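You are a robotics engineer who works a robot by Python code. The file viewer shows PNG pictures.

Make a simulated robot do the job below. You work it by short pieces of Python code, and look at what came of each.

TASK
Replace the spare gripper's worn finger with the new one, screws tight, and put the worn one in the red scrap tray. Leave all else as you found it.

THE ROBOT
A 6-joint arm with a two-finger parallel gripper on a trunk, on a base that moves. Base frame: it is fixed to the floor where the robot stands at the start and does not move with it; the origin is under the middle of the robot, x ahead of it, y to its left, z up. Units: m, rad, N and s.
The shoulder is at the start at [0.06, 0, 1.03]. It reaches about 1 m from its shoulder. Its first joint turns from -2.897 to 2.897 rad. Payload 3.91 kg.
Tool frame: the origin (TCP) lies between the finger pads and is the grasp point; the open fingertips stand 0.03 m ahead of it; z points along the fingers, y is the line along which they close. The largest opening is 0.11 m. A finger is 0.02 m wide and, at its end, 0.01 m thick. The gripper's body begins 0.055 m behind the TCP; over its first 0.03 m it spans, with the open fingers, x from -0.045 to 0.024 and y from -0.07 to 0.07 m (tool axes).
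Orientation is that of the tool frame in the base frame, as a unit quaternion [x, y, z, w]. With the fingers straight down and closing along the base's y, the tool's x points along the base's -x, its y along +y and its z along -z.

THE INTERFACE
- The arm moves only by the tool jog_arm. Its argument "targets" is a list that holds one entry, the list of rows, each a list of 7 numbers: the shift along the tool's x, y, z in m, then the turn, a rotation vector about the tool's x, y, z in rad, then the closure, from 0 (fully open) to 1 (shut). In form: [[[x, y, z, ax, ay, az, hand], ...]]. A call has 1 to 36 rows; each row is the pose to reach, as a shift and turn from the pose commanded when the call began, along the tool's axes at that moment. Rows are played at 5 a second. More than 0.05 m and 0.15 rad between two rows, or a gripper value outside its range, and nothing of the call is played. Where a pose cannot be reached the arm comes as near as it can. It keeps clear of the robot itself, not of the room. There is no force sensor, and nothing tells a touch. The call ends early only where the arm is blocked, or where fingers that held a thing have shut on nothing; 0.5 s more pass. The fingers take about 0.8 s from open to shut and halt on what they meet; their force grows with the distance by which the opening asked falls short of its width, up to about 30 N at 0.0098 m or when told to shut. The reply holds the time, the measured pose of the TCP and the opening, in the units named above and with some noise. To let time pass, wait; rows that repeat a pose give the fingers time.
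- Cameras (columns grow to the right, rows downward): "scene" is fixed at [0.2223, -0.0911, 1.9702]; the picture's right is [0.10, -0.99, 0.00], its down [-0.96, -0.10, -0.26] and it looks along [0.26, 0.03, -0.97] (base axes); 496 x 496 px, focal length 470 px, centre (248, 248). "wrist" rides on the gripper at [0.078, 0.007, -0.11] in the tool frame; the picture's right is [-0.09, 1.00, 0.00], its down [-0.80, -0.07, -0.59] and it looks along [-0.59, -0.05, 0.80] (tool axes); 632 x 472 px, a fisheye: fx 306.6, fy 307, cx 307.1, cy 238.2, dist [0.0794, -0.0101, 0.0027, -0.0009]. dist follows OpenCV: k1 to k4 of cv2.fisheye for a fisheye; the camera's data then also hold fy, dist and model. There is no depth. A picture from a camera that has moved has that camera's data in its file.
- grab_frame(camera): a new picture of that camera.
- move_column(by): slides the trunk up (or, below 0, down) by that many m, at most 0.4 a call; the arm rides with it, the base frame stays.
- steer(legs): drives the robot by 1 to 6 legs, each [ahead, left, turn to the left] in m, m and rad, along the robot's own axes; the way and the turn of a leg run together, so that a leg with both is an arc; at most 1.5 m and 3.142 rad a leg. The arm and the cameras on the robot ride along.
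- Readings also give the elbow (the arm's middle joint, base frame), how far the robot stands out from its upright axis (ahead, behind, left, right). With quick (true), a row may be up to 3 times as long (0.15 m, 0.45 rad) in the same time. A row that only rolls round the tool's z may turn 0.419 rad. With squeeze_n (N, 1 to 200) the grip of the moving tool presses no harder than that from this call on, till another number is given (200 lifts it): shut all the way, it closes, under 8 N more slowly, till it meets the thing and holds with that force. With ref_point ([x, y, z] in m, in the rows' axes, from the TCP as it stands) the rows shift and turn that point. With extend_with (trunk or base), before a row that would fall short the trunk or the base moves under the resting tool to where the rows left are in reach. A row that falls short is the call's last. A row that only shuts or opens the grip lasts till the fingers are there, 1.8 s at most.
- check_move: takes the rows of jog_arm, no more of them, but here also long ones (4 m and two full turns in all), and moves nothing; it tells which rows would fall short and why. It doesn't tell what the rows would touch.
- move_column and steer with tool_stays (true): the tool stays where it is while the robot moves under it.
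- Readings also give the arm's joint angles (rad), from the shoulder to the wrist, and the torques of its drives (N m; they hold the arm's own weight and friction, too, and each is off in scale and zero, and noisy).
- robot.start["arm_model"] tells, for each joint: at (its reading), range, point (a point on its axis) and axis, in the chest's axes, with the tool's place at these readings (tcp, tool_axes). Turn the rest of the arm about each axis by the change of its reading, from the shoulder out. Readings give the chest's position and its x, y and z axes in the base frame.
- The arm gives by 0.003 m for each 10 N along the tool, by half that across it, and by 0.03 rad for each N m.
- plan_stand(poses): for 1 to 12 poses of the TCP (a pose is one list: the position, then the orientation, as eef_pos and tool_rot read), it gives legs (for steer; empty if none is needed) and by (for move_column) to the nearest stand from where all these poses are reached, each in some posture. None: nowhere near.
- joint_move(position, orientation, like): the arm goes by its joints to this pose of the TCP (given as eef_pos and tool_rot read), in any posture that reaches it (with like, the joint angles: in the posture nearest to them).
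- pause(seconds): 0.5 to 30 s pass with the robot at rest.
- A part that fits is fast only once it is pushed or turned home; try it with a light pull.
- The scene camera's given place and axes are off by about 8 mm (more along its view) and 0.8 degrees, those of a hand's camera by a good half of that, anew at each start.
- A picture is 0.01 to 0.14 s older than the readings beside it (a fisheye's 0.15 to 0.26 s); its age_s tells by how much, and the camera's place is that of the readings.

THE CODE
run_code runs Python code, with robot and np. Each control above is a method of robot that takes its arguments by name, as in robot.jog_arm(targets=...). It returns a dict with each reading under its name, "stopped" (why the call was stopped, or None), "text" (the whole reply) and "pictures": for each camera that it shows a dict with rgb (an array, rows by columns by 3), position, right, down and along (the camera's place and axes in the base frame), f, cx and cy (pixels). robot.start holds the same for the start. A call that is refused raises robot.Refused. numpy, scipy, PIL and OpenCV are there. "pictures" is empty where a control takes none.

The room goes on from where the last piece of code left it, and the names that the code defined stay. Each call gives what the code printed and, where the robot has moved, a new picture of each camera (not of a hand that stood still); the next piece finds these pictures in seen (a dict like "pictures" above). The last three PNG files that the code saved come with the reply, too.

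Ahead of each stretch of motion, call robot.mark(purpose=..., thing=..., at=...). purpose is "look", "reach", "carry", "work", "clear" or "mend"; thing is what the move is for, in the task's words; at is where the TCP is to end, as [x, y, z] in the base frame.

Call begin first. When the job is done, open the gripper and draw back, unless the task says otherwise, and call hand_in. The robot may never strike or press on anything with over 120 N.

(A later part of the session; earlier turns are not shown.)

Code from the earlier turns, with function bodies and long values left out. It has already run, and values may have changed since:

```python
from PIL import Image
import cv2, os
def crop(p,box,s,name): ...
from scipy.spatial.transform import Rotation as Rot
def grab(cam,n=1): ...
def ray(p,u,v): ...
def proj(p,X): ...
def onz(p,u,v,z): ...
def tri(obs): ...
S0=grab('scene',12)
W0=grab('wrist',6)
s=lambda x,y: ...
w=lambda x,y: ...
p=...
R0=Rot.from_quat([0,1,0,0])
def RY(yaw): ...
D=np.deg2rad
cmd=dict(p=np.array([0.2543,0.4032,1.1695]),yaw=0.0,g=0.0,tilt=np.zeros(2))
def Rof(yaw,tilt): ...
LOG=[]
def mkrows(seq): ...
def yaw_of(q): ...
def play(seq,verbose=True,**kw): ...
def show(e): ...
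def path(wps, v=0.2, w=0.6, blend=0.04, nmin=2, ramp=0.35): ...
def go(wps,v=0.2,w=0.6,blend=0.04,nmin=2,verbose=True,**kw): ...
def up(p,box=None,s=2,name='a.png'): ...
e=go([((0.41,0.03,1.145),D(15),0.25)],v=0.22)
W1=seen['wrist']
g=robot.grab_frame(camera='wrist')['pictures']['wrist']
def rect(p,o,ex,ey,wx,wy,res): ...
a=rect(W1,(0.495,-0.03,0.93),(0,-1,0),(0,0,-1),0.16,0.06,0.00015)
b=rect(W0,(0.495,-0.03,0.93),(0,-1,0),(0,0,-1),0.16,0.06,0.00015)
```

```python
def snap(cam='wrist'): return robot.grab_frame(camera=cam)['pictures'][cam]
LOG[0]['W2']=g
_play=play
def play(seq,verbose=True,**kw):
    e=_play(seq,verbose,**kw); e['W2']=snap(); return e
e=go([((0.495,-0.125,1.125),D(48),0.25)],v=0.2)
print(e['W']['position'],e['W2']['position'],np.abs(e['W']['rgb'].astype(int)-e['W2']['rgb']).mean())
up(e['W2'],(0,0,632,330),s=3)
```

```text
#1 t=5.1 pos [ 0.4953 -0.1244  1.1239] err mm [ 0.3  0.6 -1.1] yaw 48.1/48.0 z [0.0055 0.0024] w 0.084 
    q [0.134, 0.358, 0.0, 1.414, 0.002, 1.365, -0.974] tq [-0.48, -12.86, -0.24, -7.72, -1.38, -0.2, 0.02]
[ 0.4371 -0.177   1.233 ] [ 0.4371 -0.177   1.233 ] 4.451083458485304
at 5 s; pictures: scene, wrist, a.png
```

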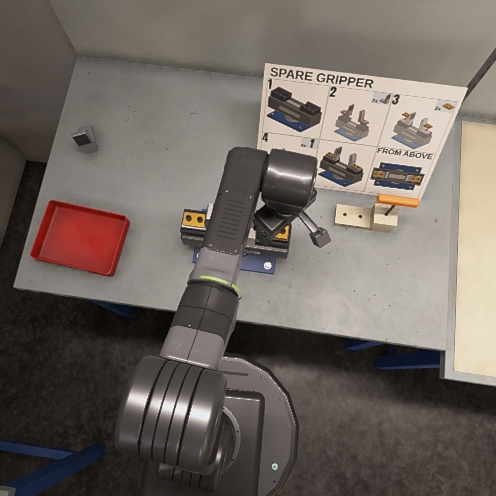

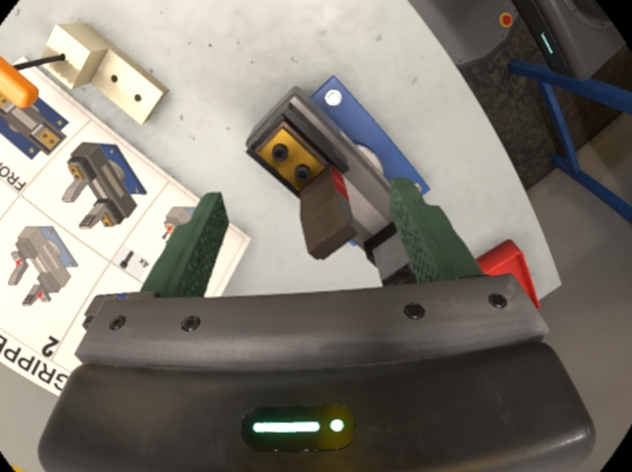

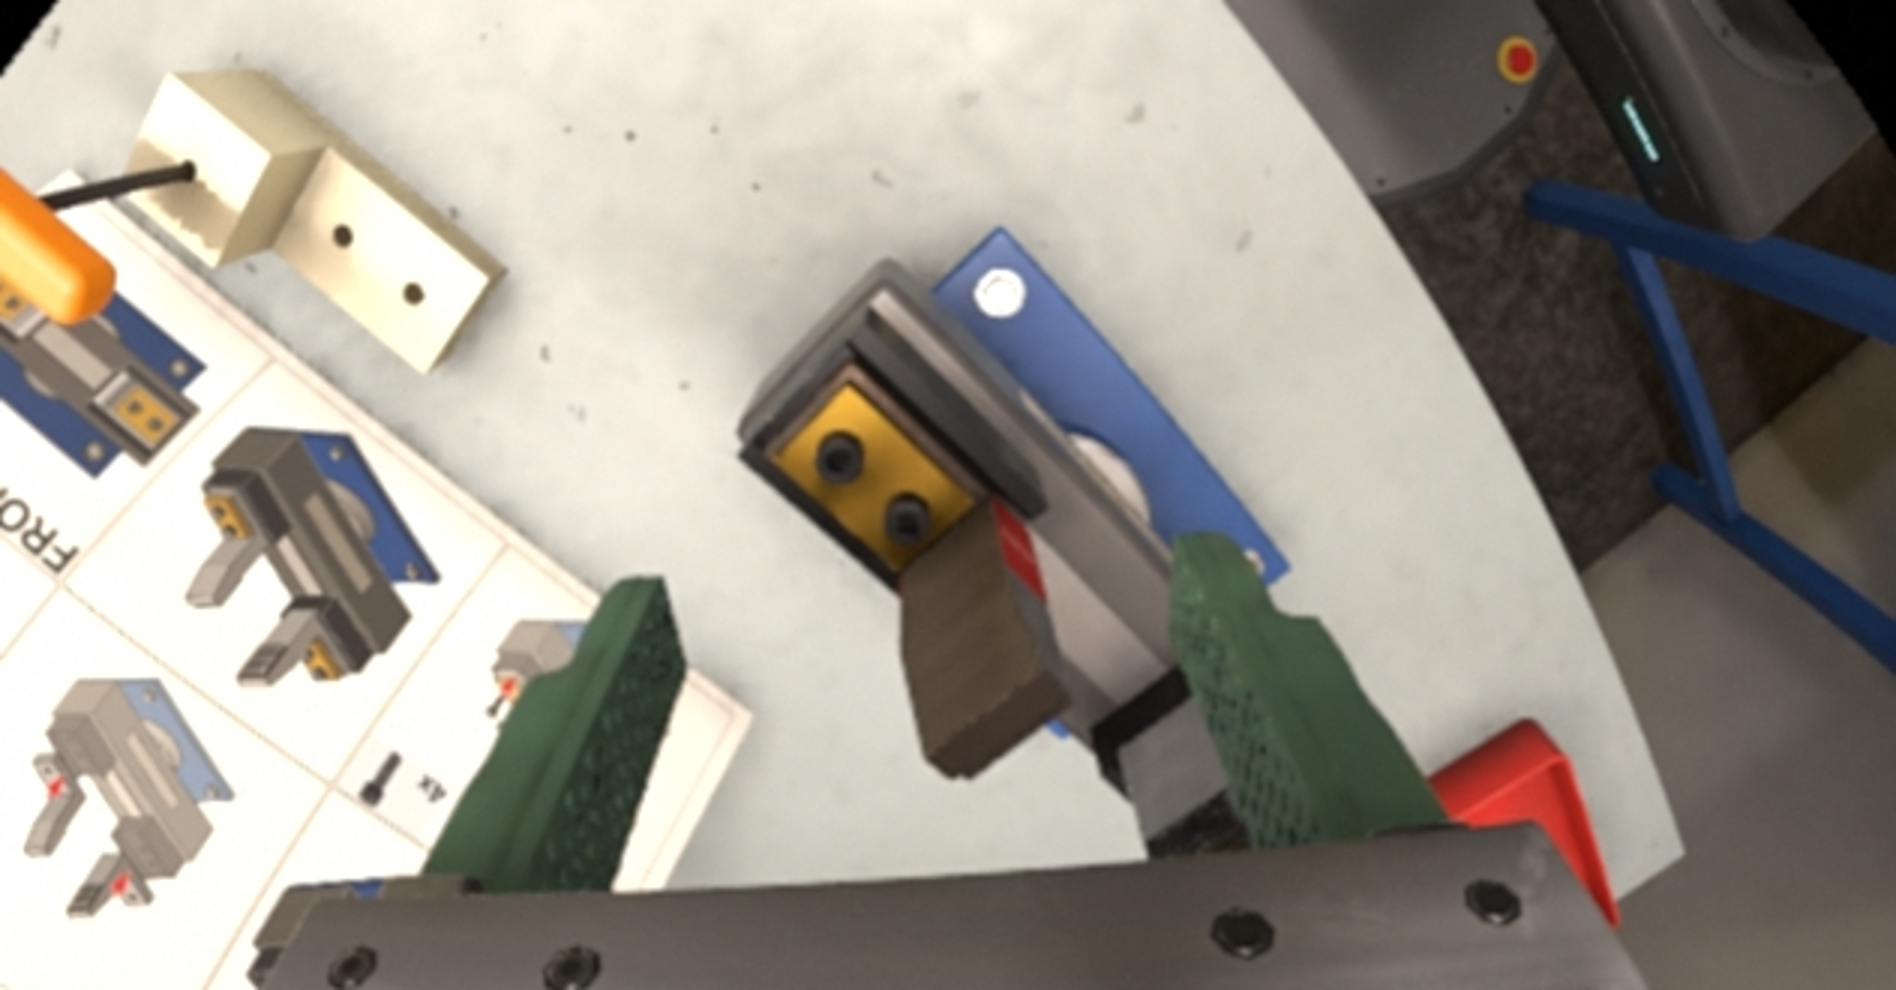

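```python
Wb=LOG[1]['W2']; Wa=LOG[0]['W2']
print('handle end',tri([s(1278,108),(Wb,100/3,300/3)]),tri([(Wa,44/2.5,647/2.5),(Wb,100/3,300/3)]))
print('key hole',tri([(Wa,78/2.5,546/2.5),(Wb,188/3,171/3)]))
print('h1',tri([(Wa,173/2.5,526/2.5),(Wb,343/3,236/3)]),'h2',tri([(Wa,220/2.5,534/2.5),(Wb,414/3,294/3)]))
print('screw',tri([(Wa,326/2.5,542/2.5),(Wb,839/3,461/3)]))
A=cv2.cvtColor(LOG[1]['W']['rgb'],cv2.COLOR_RGB2GRAY);B=cv2.cvtColor(Wb['rgb'],cv2.COLOR_RGB2GRAY)
print(A.mean(),B.mean(),cv2.phaseCorrelate(A[60:200,230:380].astype(float),B[60:200,230:380].astype(float)))
ims=[snap()['rgb'] for i in range(8)]; print([round(i.mean(),2) for i in ims],[round(np.abs(ims[i].astype(int)-ims[i+1]).mean(),2) for i in range(7)])
a=rect(Wb,(0.517,-0.122,1.005),(0,-1,0),(-1,0,0),0.07,0.05,0.00005)
Image.fromarray(np.clip(a.astype(float)*2.2,0,255).astype(np.uint8)).save('a.png')
```

```text
handle end (array([ 0.6219, -0.3395,  1.0003]), [0.003915606432148618, 0.003915606432148652]) (array([ 0.6065, -0.3312,  1.015 ]), [0.0003956779374609315, 0.00039567793746112217])
key hole (array([ 0.6031, -0.3728,  0.9305]), [0.0010013580714247747, 0.0010013580714249575])
h1 (array([ 0.6058, -0.3211,  0.8928]), [0.0013054420493307606, 0.001305442049330744]) h2 (array([ 0.6074, -0.2839,  0.8925]), [0.0014845034661755028, 0.0014845034661755219])
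screw (array([ 0.5149, -0.134 ,  1.0082]), [0.00013678953637694338, 0.00013678953637690836])
124.72285654902382 129.05995896803262 ((-0.008821582730220712, 0.0057407101839146435), 1.0162175458709124)
[np.float64(120.07), np.float64(120.7), np.float64(127.27), np.float64(115.17), np.float64(132.13), np.float64(115.68), np.float64(114.44), np.float64(119.59)] [np.float64(1.02), np.float64(6.6), np.float64(12.11), np.float64(16.97), np.float64(16.46), np.float64(1.43), np.float64(5.16)]
at 5 s; pictures: a.png
```

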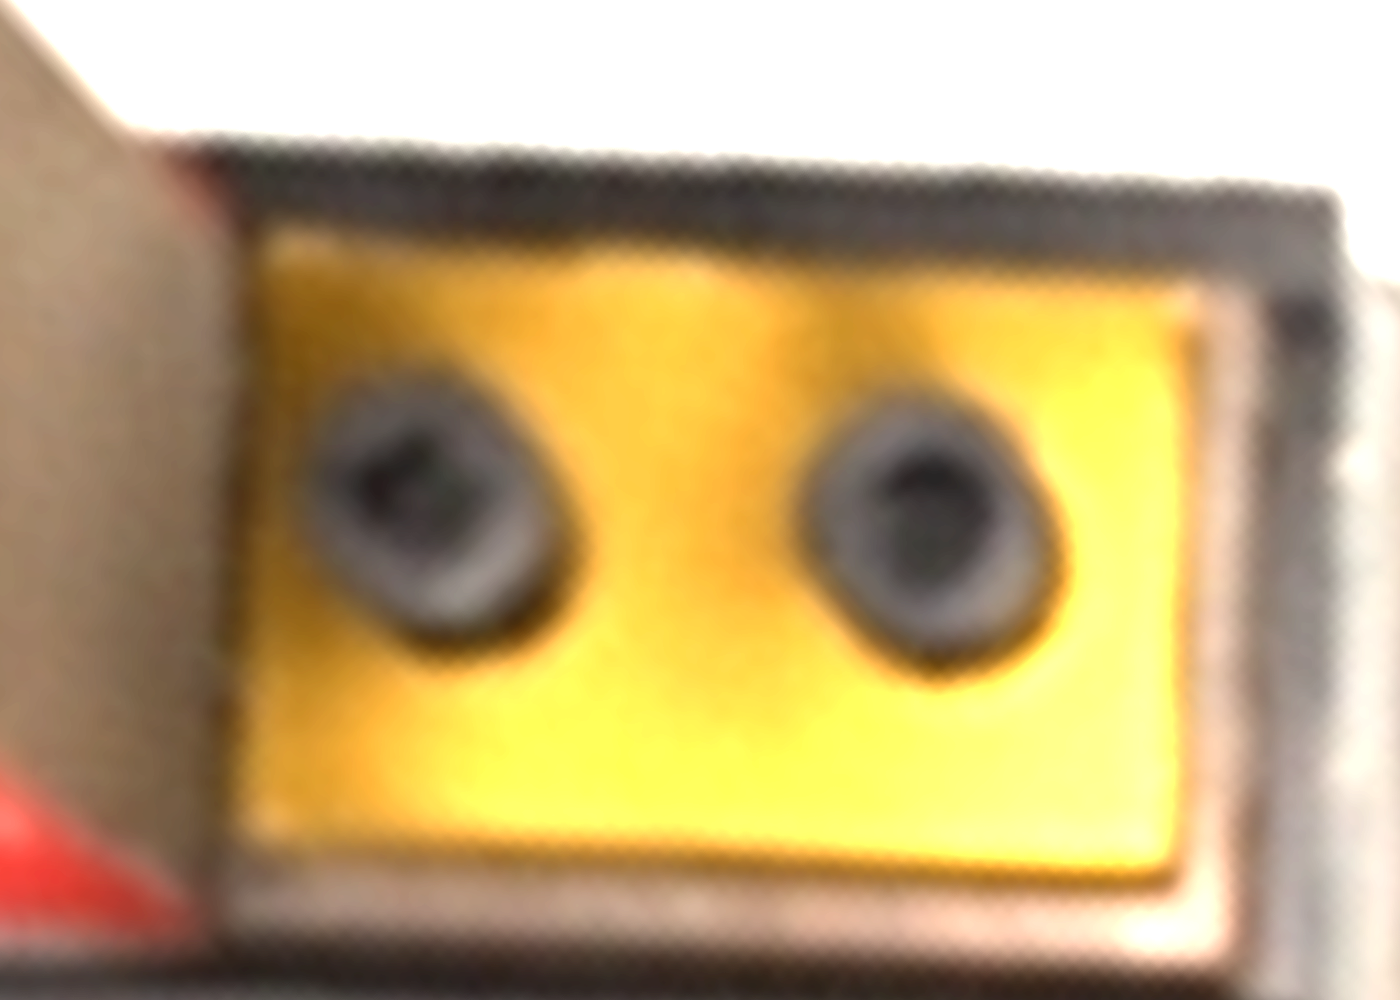

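```python
def snap(cam='wrist',n=6):
    ps=[robot.grab_frame(camera=cam)['pictures'][cam] for i in range(n)]
    p=dict(ps[-1]); f=np.mean([q['rgb'].astype(np.float32) for q in ps],0); p['rgbf']=f; p['rgb']=np.clip(f+0.5,0,255).astype(np.uint8); return p
LOG[1]['W2']=snap()
e=go([((0.56,-0.27,1.095),D(74),0.35)],v=0.2)
up(e['W2'],(0,0,632,330),s=3)
```

```text
#2 t=7.8 pos [ 0.559  -0.2685  1.0955] err mm [-1.   1.5  0.5] yaw 73.9/74.0 z [-0.0048 -0.0036] w 0.073 
    q [0.375, 0.634, 0.0, 1.094, -0.005, 1.414, -1.665] tq [-0.8, -19.62, -0.85, -8.44, -1.22, 0.09, 0.07]
at 8 s; pictures: scene, wrist, a.png
```

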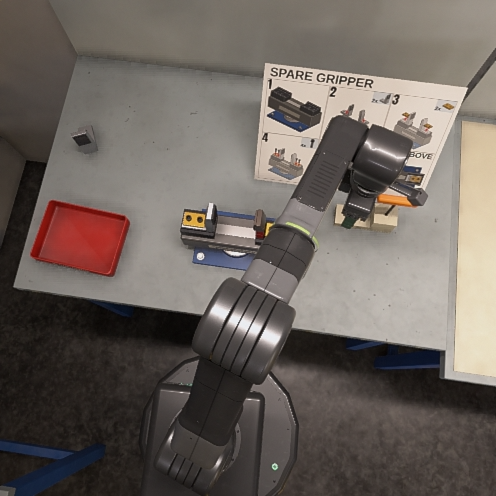

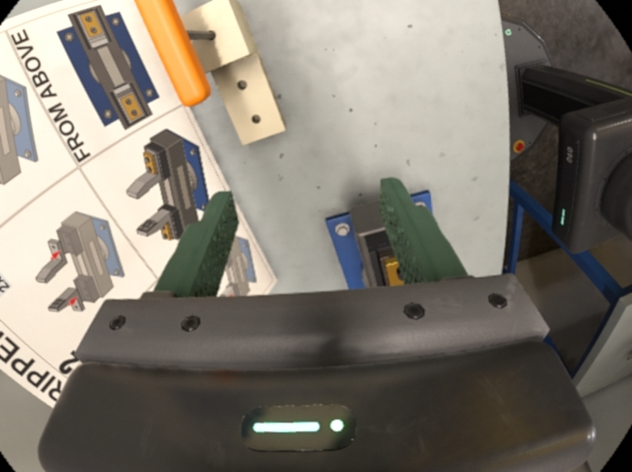

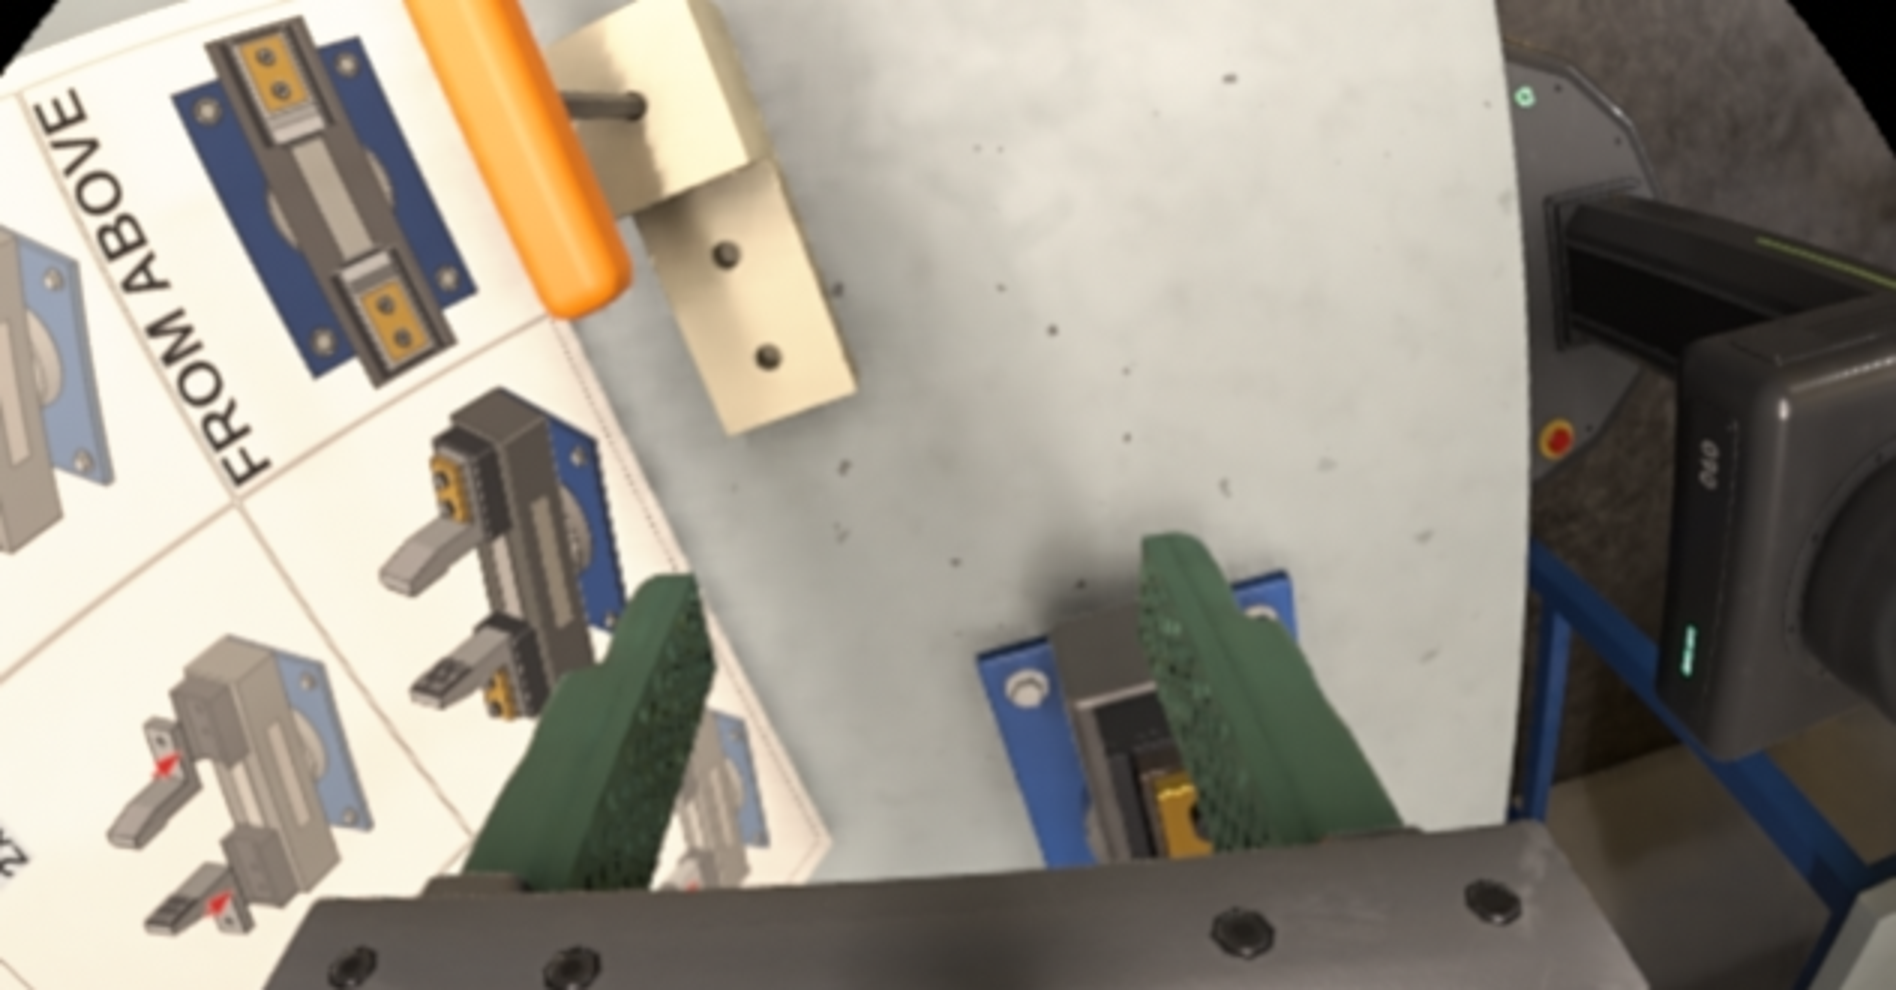

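```python
e=go([((0.603,-0.373,1.075),D(89),0.55)],v=0.15)
up(e['W2'],(0,0,632,330),s=3)
```

```text
#3 t=9.7 pos [ 0.6015 -0.3727  1.0746] err mm [-1.5  0.3 -0.4] yaw 89.2/89.0 z [-0.0014  0.0043] w 0.0501 
    q [0.504, 0.866, 0.0, 0.75, 0.002, 1.525, -2.058] tq [-0.46, -24.38, -0.63, -8.04, -1.34, -0.14, 0.06]
at 10 s; pictures: scene, wrist, a.png
```

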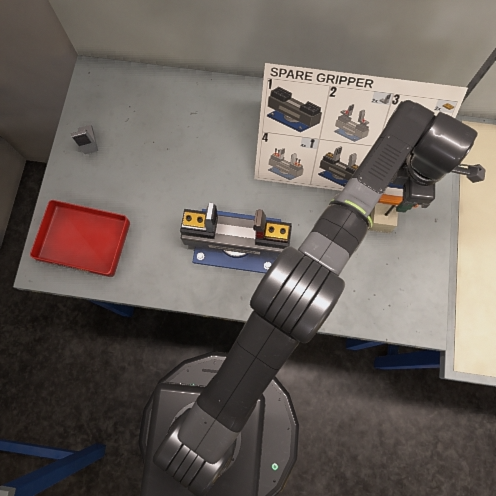

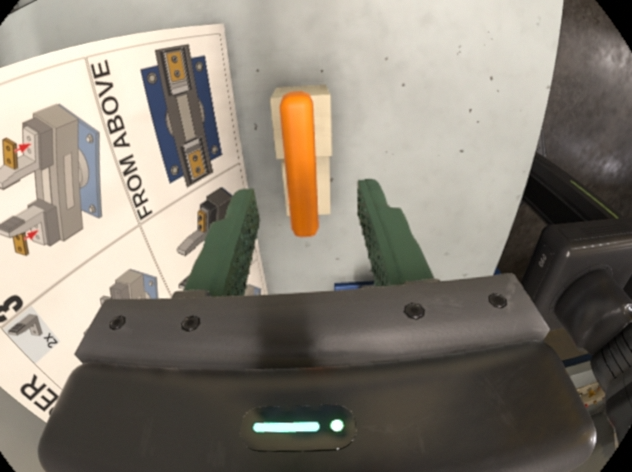

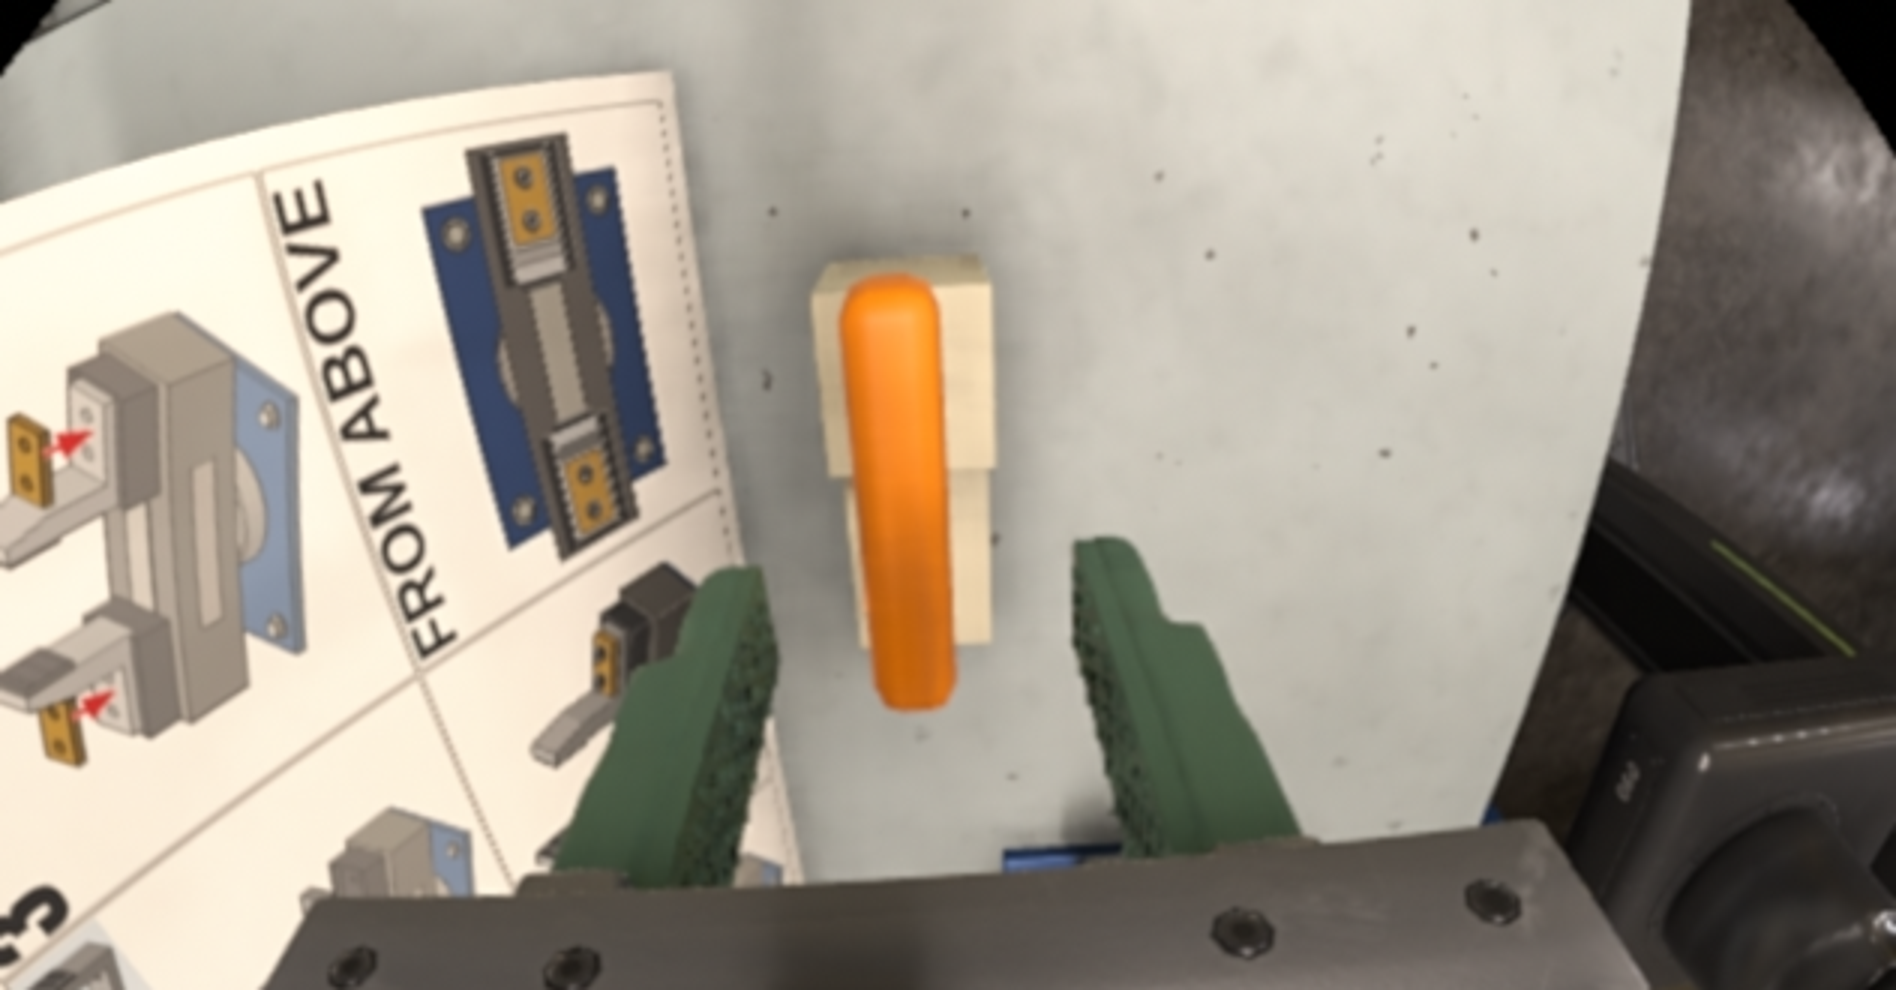

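```python
e=go([((0.603,-0.374,1.072),D(60),0.0),((0.603,-0.375,1.06),D(-1),0.0)],v=0.1,w=0.7)
up(e['W2'],(0,0,632,330),s=3)
```

```text
#4 t=13.0 pos [ 0.6029 -0.3743  1.0569] err mm [-0.1  0.7 -3.1] yaw -1.1/-1.0 z [-0.002 -0.002] w 0.1077 
    q [0.504, 0.88, 0.0, 0.77, -0.003, 1.492, -0.485] tq [-0.68, -24.57, -0.34, -8.05, -1.26, -0.04, -0.03]
at 13 s; pictures: scene, wrist, a.png
```

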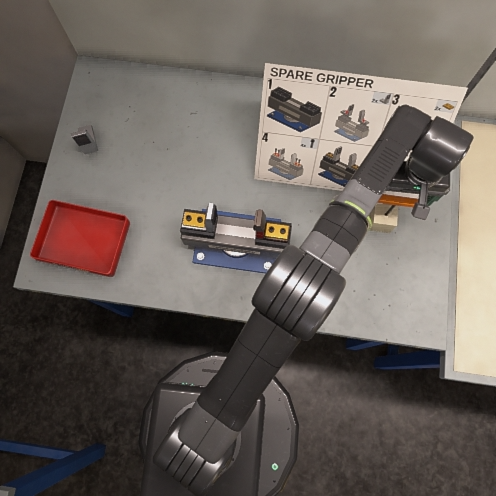

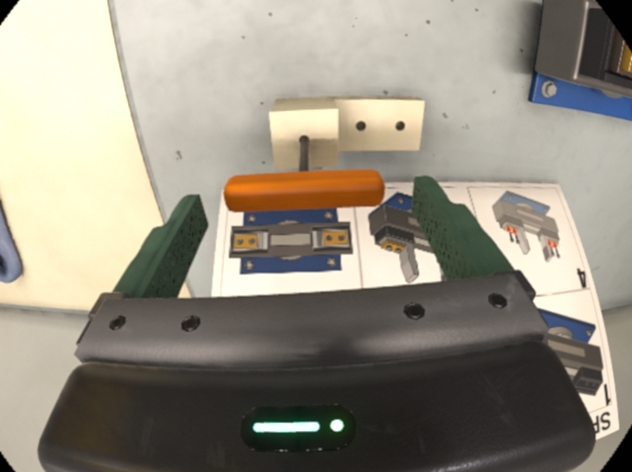

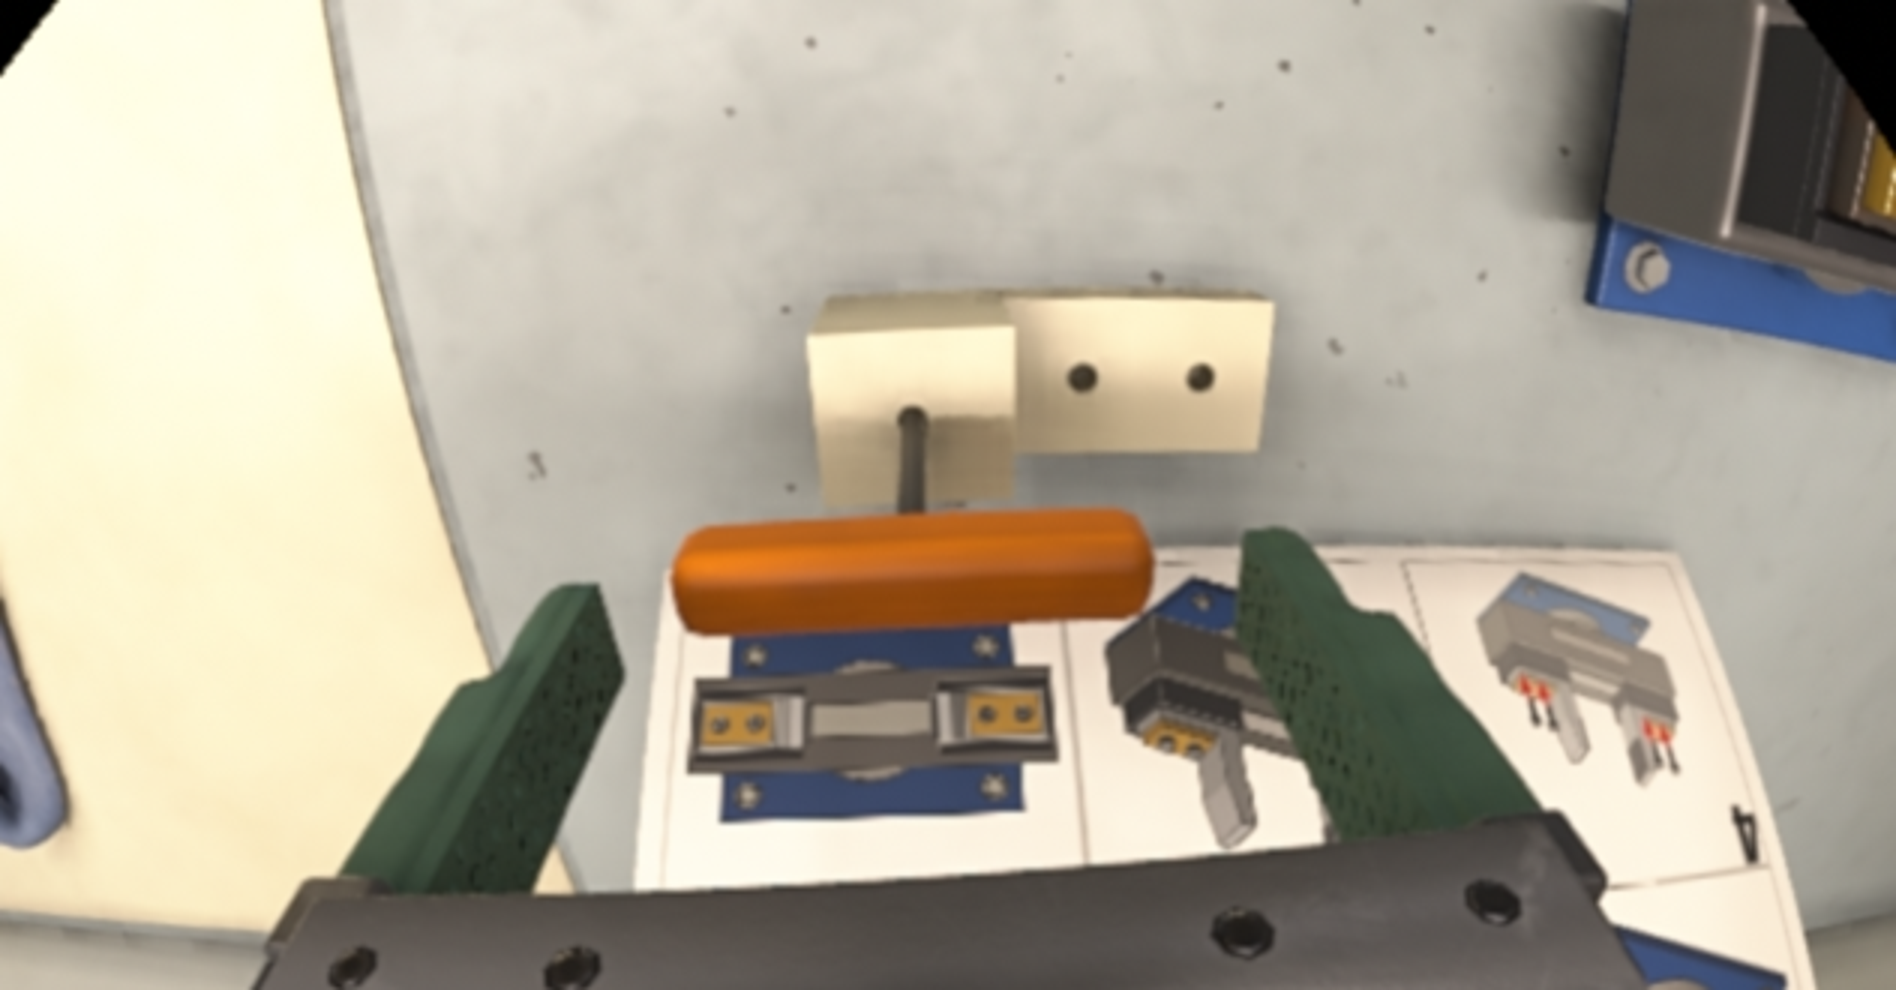

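```python
from scipy.optimize import least_squares
def camR(p):
    M=np.stack([p['right'],p['down'],p['along']],1); U,_,Vt=np.linalg.svd(M); return U@Vt
Ms=[Rot.from_quat(e['tool_rot']).as_matrix().T@camR(e['W2']) for e in LOG]
ts=[Rot.from_quat(e['tool_rot']).as_matrix().T@(e['W2']['position']-np.array(e['eef_pos'])) for e in LOG]
Rn=Rot.from_matrix(Ms).mean().as_matrix(); tn=np.mean(ts,0); print(Rn,tn,np.std(ts,0))
def gray(p): return (p['rgbf'] if 'rgbf' in p else p['rgb'].astype(np.float32)).mean(2)
def blob(p,u,v,r=3.0,sign=1):
    G=gray(p); 
    for it in range(4):
        x0=int(u-r-2);y0=int(v-r-2);n=int(2*r+6)
        if x0<0 or y0<0: return u,v
        g=G[y0:y0+n,x0:x0+n]; Y,X=np.mgrid[y0:y0+g.shape[0],x0:x0+g.shape[1]]+0.5
        d=np.hypot(X-u,Y-v); ring=(d>r)&(d<r+1.6)
        c=np.linalg.lstsq(np.c_[X[ring]-u,Y[ring]-v,np.ones(ring.sum())],g[ring],rcond=None)[0]
        wgt=sign*(c[0]*(X-u)+c[1]*(Y-v)+c[2]-g)*(d<=r); m=wgt.max(); wgt=np.clip(wgt-0.25*m,0,0.45*m if r>4 else None)
        u,v=(wgt*X).sum()/wgt.sum(),(wgt*Y).sum()/wgt.sum()
    return u,v
raw={1:dict(a=(630,135),b=(568,129),c=(714,129),d=(756,187),e=(684,385),f=(545,353),h1=(343,236),h2=(414,294),bFR=(999,293),sOut=(839,461),ss3=(134,408),ss4=(154,425),k1=(173,72),k2=(273,159),k3=(220,267),k4=(498,276),k5=(429,374)),
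2:dict(a=(1052,330),b=(1001,288),c=(1126,371),d=(1127,437),e=(955,562),f=(844,467),k=(1230,78),m=(1080,584),h1=(726,255),h2=(768,357),bBR=(1026,688),ss1=(265,57),ss2=(281,91),ss3=(386,305),ss4=(402,338),k2=(751,166),k4=(857,391),k5=(731,437)),
3:dict(k=(1385,453),n=(1210,254),o=(1159,176),p=(966,213),q=(772,212),ss1=(523,178),ss2=(531,221),ss3=(585,474),ss4=(593,510),e=(1012,776),k1=(992,281),k2=(996,467),k3=(829,476),k4=(991,641)),
4:dict(a=(1284,66),b=(1218,105),d=(1429,30),e=(1482,275),f=(1335,347),m=(1564,151),n=(811,43),o=(730,111),p=(785,310),q=(790,487),h1=(1082,378),h2=(1200,377),ss1=(719,725),ss2=(756,723),ss3=(987,714),ss4=(1024,713),bBR=(1647,268),k1=(807,336),k2=(1015,325),k3=(1014,498),k4=(1274,301),k5=(1258,450)),
0:dict(a=(253,386),k=(143,239),h1=(173,526),h2=(220,534),bFR=(471,332),sOut=(326,542),k1=(40,507))}
OBS=[]
for vi,dd in raw.items():
    for n,(u,v) in dd.items():
        sc=2.5 if vi==0 else 3; u/=sc; v/=sc; sig=0.5; p=LOG[vi]['W2']
        if len(n)==1: u,v=blob(p,u,v,3.2); sig=0.2
        elif n[0]=='h': u,v=blob(p,u,v,4.5 if vi==0 else 7); sig=0.25
        elif n[:2]=='ss': u,v=blob(p,u,v,3.0 if vi==1 else 4.05); sig=0.35
        OBS.append((vi,n,u,v,sig))
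def corr(p,he,dv=np.zeros(6)):
    Rc=camR(p); Rt=Rc@Rn.T; pt=p['position']-Rt@tn
    Rt=Rot.from_rotvec(dv[3:]).as_matrix()@Rt; pt=pt+dv[:3]
    R2=Rt@Rot.from_rotvec(he[3:6]).as_matrix()@Rn
    q=dict(p); q.update(position=pt+Rt@(tn+he[:3]),right=R2[:,0],down=R2[:,1],along=R2[:,2],Rt=Rt,pt=pt); return q
def BA(OBS,sp=0.0004,sr=0.0015,extra=None):
    names=sorted({o[1] for o in OBS}); views=sorted({o[0] for o in OBS})
    X0=np.array([tri([(LOG[o[0]]['W2'],o[2],o[3]) for o in OBS if o[1]==n])[0] for n in names])
    byv={v:[o for o in OBS if o[0]==v] for v in views}
    def res(x):
        he=x[:6]; dv=x[6:6+6*len(views)].reshape(-1,6); X=x[6+6*len(views):].reshape(-1,3); r=[]
        for i,vv in enumerate(views):
            q=corr(LOG[vv]['W2'],he,dv[i]); os_=byv[vv]
            r.append(((proj(q,X[[names.index(o[1]) for o in os_]])-np.array([o[2:4] for o in os_]))/np.array([[o[4]] for o in os_])).ravel())
        zs=np.array([X[i,2] for i,n in enumerate(names) if len(n)==1])
        r+= [he/np.array([.003]*3+[.006]*3),(dv/np.array([sp]*3+[sr]*3)).ravel(),(zs-zs.mean())/0.0002]
        if extra: r.append(extra(he,dict(zip(names,X))))
        return np.concatenate(r)
    o=least_squares(res,np.r_[np.zeros(6+6*len(views)),X0.ravel()],loss='soft_l1',x_scale=0.001)
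    x=o.x; C=np.linalg.inv(o.jac.T@o.jac); sd=np.sqrt(np.diag(C))
    r=res(x); i=0
    for vv in views:
        for ob in byv[vv]:
            if np.hypot(*r[i:i+2])>2.5: print('resid',ob[:2],r[i:i+2]*ob[4])
            i+=2
    print('rms',np.sqrt(np.mean(r[:i]**2)),'he',x[:6]*1000,'sd',sd[:6]*1000)
    return x[:6],dict(zip(views,x[6:6+6*len(views)].reshape(-1,6))),dict(zip(names,x[6+6*len(views):].reshape(-1,3)))
HE,DV,PT=BA(OBS)
for k,v in DV.items(): print(k,v*1000)
for k,v in PT.items(): print(k,v)
```

```text
[[-0.0885 -0.8018 -0.591 ]
 [ 0.9961 -0.0712 -0.0526]
 [ 0.0001 -0.5934  0.8049]] [ 0.0777  0.0072 -0.1101] [0.0007 0.0007 0.001 ]
resid (1, 'k4') [-0.6008  1.2741]
rms 0.5387976682376641 he [-0.3866 -0.9394  0.191  -6.8203  4.777   0.9242] sd [0.7823 0.7829 3.0086 1.9471 2.0161 2.0219]
0 [-0.0084  0.2654  0.0302  0.8165 -0.4401  0.5333]
1 [-0.0854 -0.2327 -0.1844  0.1517  2.5768 -3.4779]
2 [ 0.1547 -0.6124  0.1815 -1.0497 -1.045  -0.3871]
3 [-0.1344  1.1005 -1.5651  0.3134  0.3364 -0.2751]
4 [ 0.0764 -0.0618  0.8207 -0.665  -0.2086 12.3856]
a [ 0.5123 -0.2535  0.8633]
b [ 0.525  -0.2748  0.8633]
bBR [ 0.5686 -0.1164  0.8782]
bFR [ 0.4645 -0.1099  0.8765]
c [ 0.4905 -0.2295  0.8633]
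d [ 0.4975 -0.2037  0.8633]
e [ 0.5786 -0.1766  0.8634]
f [ 0.6046 -0.2314  0.8633]
h1 [ 0.6065 -0.3238  0.8847]
h2 [ 0.6083 -0.2859  0.8851]
k [ 0.425  -0.3203  0.8633]
k1 [ 0.5777 -0.4026  0.92  ]
k2 [ 0.5803 -0.3471  0.9209]
k3 [ 0.6306 -0.3498  0.9194]
k4 [ 0.5846 -0.2613  0.8804]
k5 [ 0.6341 -0.2644  0.8831]
m [ 0.5326 -0.1481  0.8633]
n [ 0.4986 -0.397   0.8633]
o [ 0.5159 -0.4241  0.8633]
p [ 0.5804 -0.4161  0.8633]
q [ 0.6429 -0.4242  0.8633]
sOut [ 0.5145 -0.1339  1.0048]
ss1 [ 0.7003 -0.4509  0.9237]
ss2 [ 0.7007 -0.4388  0.924 ]
ss3 [ 0.7047 -0.3621  0.9236]
ss4 [ 0.7054 -0.3501  0.924 ]
at 13 s; pictures: none, as the robot has not moved
```

```python
AM=robot.start['arm_model']
def fk(e,chest=False):
    q=np.array(e['joint angles'])-np.array(AM['at']); T=np.eye(4)
    for i in range(7):
        a=np.array(AM['axis'][i]); 
        if np.linalg.norm(a)<0.5: continue
        R=Rot.from_rotvec(a/np.linalg.norm(a)*q[i]).as_matrix(); pt=np.array(AM['point'][i]); M=np.eye(4); M[:3,:3]=R; M[:3,3]=pt-R@pt; T=T@M
    p=T[:3,:3]@np.array(AM['tcp'])+T[:3,3]+[0,0,1.03]; R=T[:3,:3]@np.array(AM['tool_axes']).T
    return p,R
for i,e in enumerate(LOG):
    p,R=fk(e); 
    print(i,'cmd',e['cmd']['p'],'eef',(np.array(e['eef_pos'])-e['cmd']['p'])*1000,'fk',(p-e['cmd']['p'])*1000,'chest',e['chest position'])
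    Rc=Rof(e['cmd']['yaw'],e['cmd']['tilt'])
    print('   rot eef',(Rot.from_quat(e['tool_rot'])*Rc.inv()).as_rotvec()*1000,'fk',(Rot.from_matrix(R)*Rc.inv()).as_rotvec()*1000)
    for k in ('W','W2'):
        q=corr(e[k],np.zeros(6)); print('   ',k,(q['pt']-e['cmd']['p'])*1000,(Rot.from_matrix(q['Rt'])*Rc.inv()).as_rotvec()*1000,e[k]['age_s'])
n4=snap(); q=corr(n4,np.zeros(6)); print((q['pt']-e['cmd']['p'])*1000,(Rot.from_matrix(q['Rt'])*Rc.inv()).as_rotvec()*1000)
for k in('W','W2'):
    print(k,blob(e[k],1284/3,66/3),blob(e[k],1082/3,378/3,7))
print(blob(n4,1284/3,66/3),blob(n4,1082/3,378/3,7))
```

```text
0 cmd [0.41  0.03  1.145] eef [ 0.2  1.3 -1.8] fk [ 1.0327  0.013  -0.9839] chest [0.0007, 0.0, 1.0307]
   rot eef [ 5.9458  0.7828 -1.1877] fk [ 5.8998  1.7181 -0.7148]
    W [ 0.194  1.676 -0.969] [ 5.2818  0.6379 -2.5135] 0.23
    W2 [ 0.194  1.676 -0.969] [ 5.2818  0.6379 -2.5135] 0.23
1 cmd [ 0.495 -0.125  1.125] eef [ 0.3  0.6 -1.1] fk [-0.0143 -0.2198 -0.8488] chest [0.0008, -0.0003, 1.0307]
   rot eef [ 2.4414 -5.4834  0.9253] fk [ 2.5491 -4.8319  1.8124]
    W [-0.1088  1.2699 -1.7027] [ 2.2668 -4.6479  1.0617] 0.251
    W2 [-0.1088  1.2699 -1.7027] [ 2.2668 -4.6479  1.0617] 0.251
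2 cmd [ 0.56  -0.27   1.095] eef [-1.   1.5  0.5] fk [-0.9742  1.3059  0.4014] chest [0.0019, -0.001, 1.0293]
   rot eef [-3.6116  4.7928 -1.7409] fk [-3.2488  2.1649 -0.7794]
    W [-0.2023  2.5086 -1.0871] [-2.7249  3.5042 -0.9092] 0.26
    W2 [-0.2023  2.5086 -1.0871] [-2.7249  3.5042 -0.9092] 0.26
3 cmd [ 0.603 -0.373  1.075] eef [-1.5  0.3 -0.4] fk [-2.5683 -0.0874 -0.0462] chest [0.0022, -0.0014, 1.0293]
   rot eef [4.2554 1.3773 3.3093] fk [ 2.6481 -1.5039  0.5534]
    W [-1.5394 -0.6188  0.2475] [4.4263 0.7547 1.0837] 0.238
    W2 [-1.5394 -0.6188  0.2475] [4.4263 0.7547 1.0837] 0.238
4 cmd [ 0.603 -0.375  1.06 ] eef [-0.1  0.7 -3.1] fk [-1.5693  0.1364 -0.9958] chest [0.0023, -0.0015, 1.0293]
   rot eef [-1.9824  2.0173 -2.546 ] fk [-1.2388  1.7805 -1.3226]
    W [-0.7073  0.0556 -2.3951] [-0.1732  2.6595  0.0338] 0.229
    W2 [-0.7073  0.0556 -2.3951] [-0.1732  2.6595  0.0338] 0.229
[-0.7073  0.0556 -2.3951] [-0.1732  2.6595  0.0338]
W (np.float64(428.1973561211349), np.float64(22.00440699879078)) (np.float64(361.04111141601584), np.float64(125.96431398990838))
W2 (np.float64(428.2000889596113), np.float64(21.99718691502086)) (np.float64(361.03620477987687), np.float64(125.9647306884476))
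(np.float64(428.19621813649866), np.float64(21.997716477693942)) (np.float64(361.03660174900006), np.float64(125.96830198214131))
at 13 s; pictures: none, as the robot has not moved
```

```python
def readings(e):
    q=corr(e['W2'],np.zeros(6)) if 'fused' not in e['W2'] else None
    out=[(np.array(e['eef_pos']),Rot.from_quat(e['tool_rot']))]
    if q: out.append((q['pt'],Rot.from_matrix(q['Rt'])))
    return out
def fuse(e):
    rd=e['rd']; p=np.mean([r[0] for r in rd],0); R=Rot.concatenate([r[1] for r in rd]).mean().as_matrix()
    e['p']=p; e['R']=R; R2=R@Rn
    e['W2'].update(position=p+R@tn,right=R2[:,0],down=R2[:,1],along=R2[:,2],fused=True)
def rest(n=1,verbose=True):
    e=LOG[-1]; tq=[]
    for i in range(n):
        r=robot.pause(seconds=0.5); r['W2']=snap(n=6 if i==n-1 else 1); e['rd']+=readings(r); e.setdefault('more',[]).append({k:v for k,v in r.items() if k!='W2'})
    e['W2']=r['W2']; e['grip_width']=r['grip_width']; fuse(e); e['steady']=True
    if verbose: print('  rest: p',e['p'],'err',(e['p']-cmd['p'])*1000,'rot',(Rot.from_matrix(e['R'])*Rof(cmd['yaw'],cmd['tilt']).inv()).as_rotvec()*1000,'w',r['grip_width'],'tq',np.mean([m['joint torques'] for m in e['more']],0))
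    return e
for e in LOG: e['rd']=readings(e); fuse(e)
def play(seq,verbose=True,**kw):
    e=_play(seq,verbose,**kw); e['W2']=snap(); e['rd']=readings(e); fuse(e); return e
e=rest(1)
print(blob(e['W2'],1284/3,66/3),blob(e['W2'],1082/3,378/3,7))
for r in e['rd']: print(r[0],r[1].as_quat())
up(e['W2'],(150,70,470,260),s=6)
```

```text
rest: p [ 0.6025 -0.3746  1.0574] err [-0.4663  0.402  -2.6408] rot [-1.1136  2.2547 -0.3923] w 0.1077 tq [ -0.45 -25.23  -0.23  -8.25  -1.14   0.02  -0.03]
(np.float64(428.4394984335404), np.float64(19.51962318394124)) (np.float64(362.14842489750885), np.float64(124.36137474561555))
[ 0.6029 -0.3743  1.0569] [ 0.01    0.9999 -0.001  -0.001 ]
[ 0.6023 -0.3749  1.0576] [ 0.0087  1.     -0.0001 -0.0013]
[ 0.6028 -0.3742  1.0571] [ 0.009  1.    -0.001 -0.001]
[ 0.6021 -0.3749  1.0578] [ 0.008   1.     -0.0002 -0.0012]
at 13 s; pictures: scene, wrist, a.png
```

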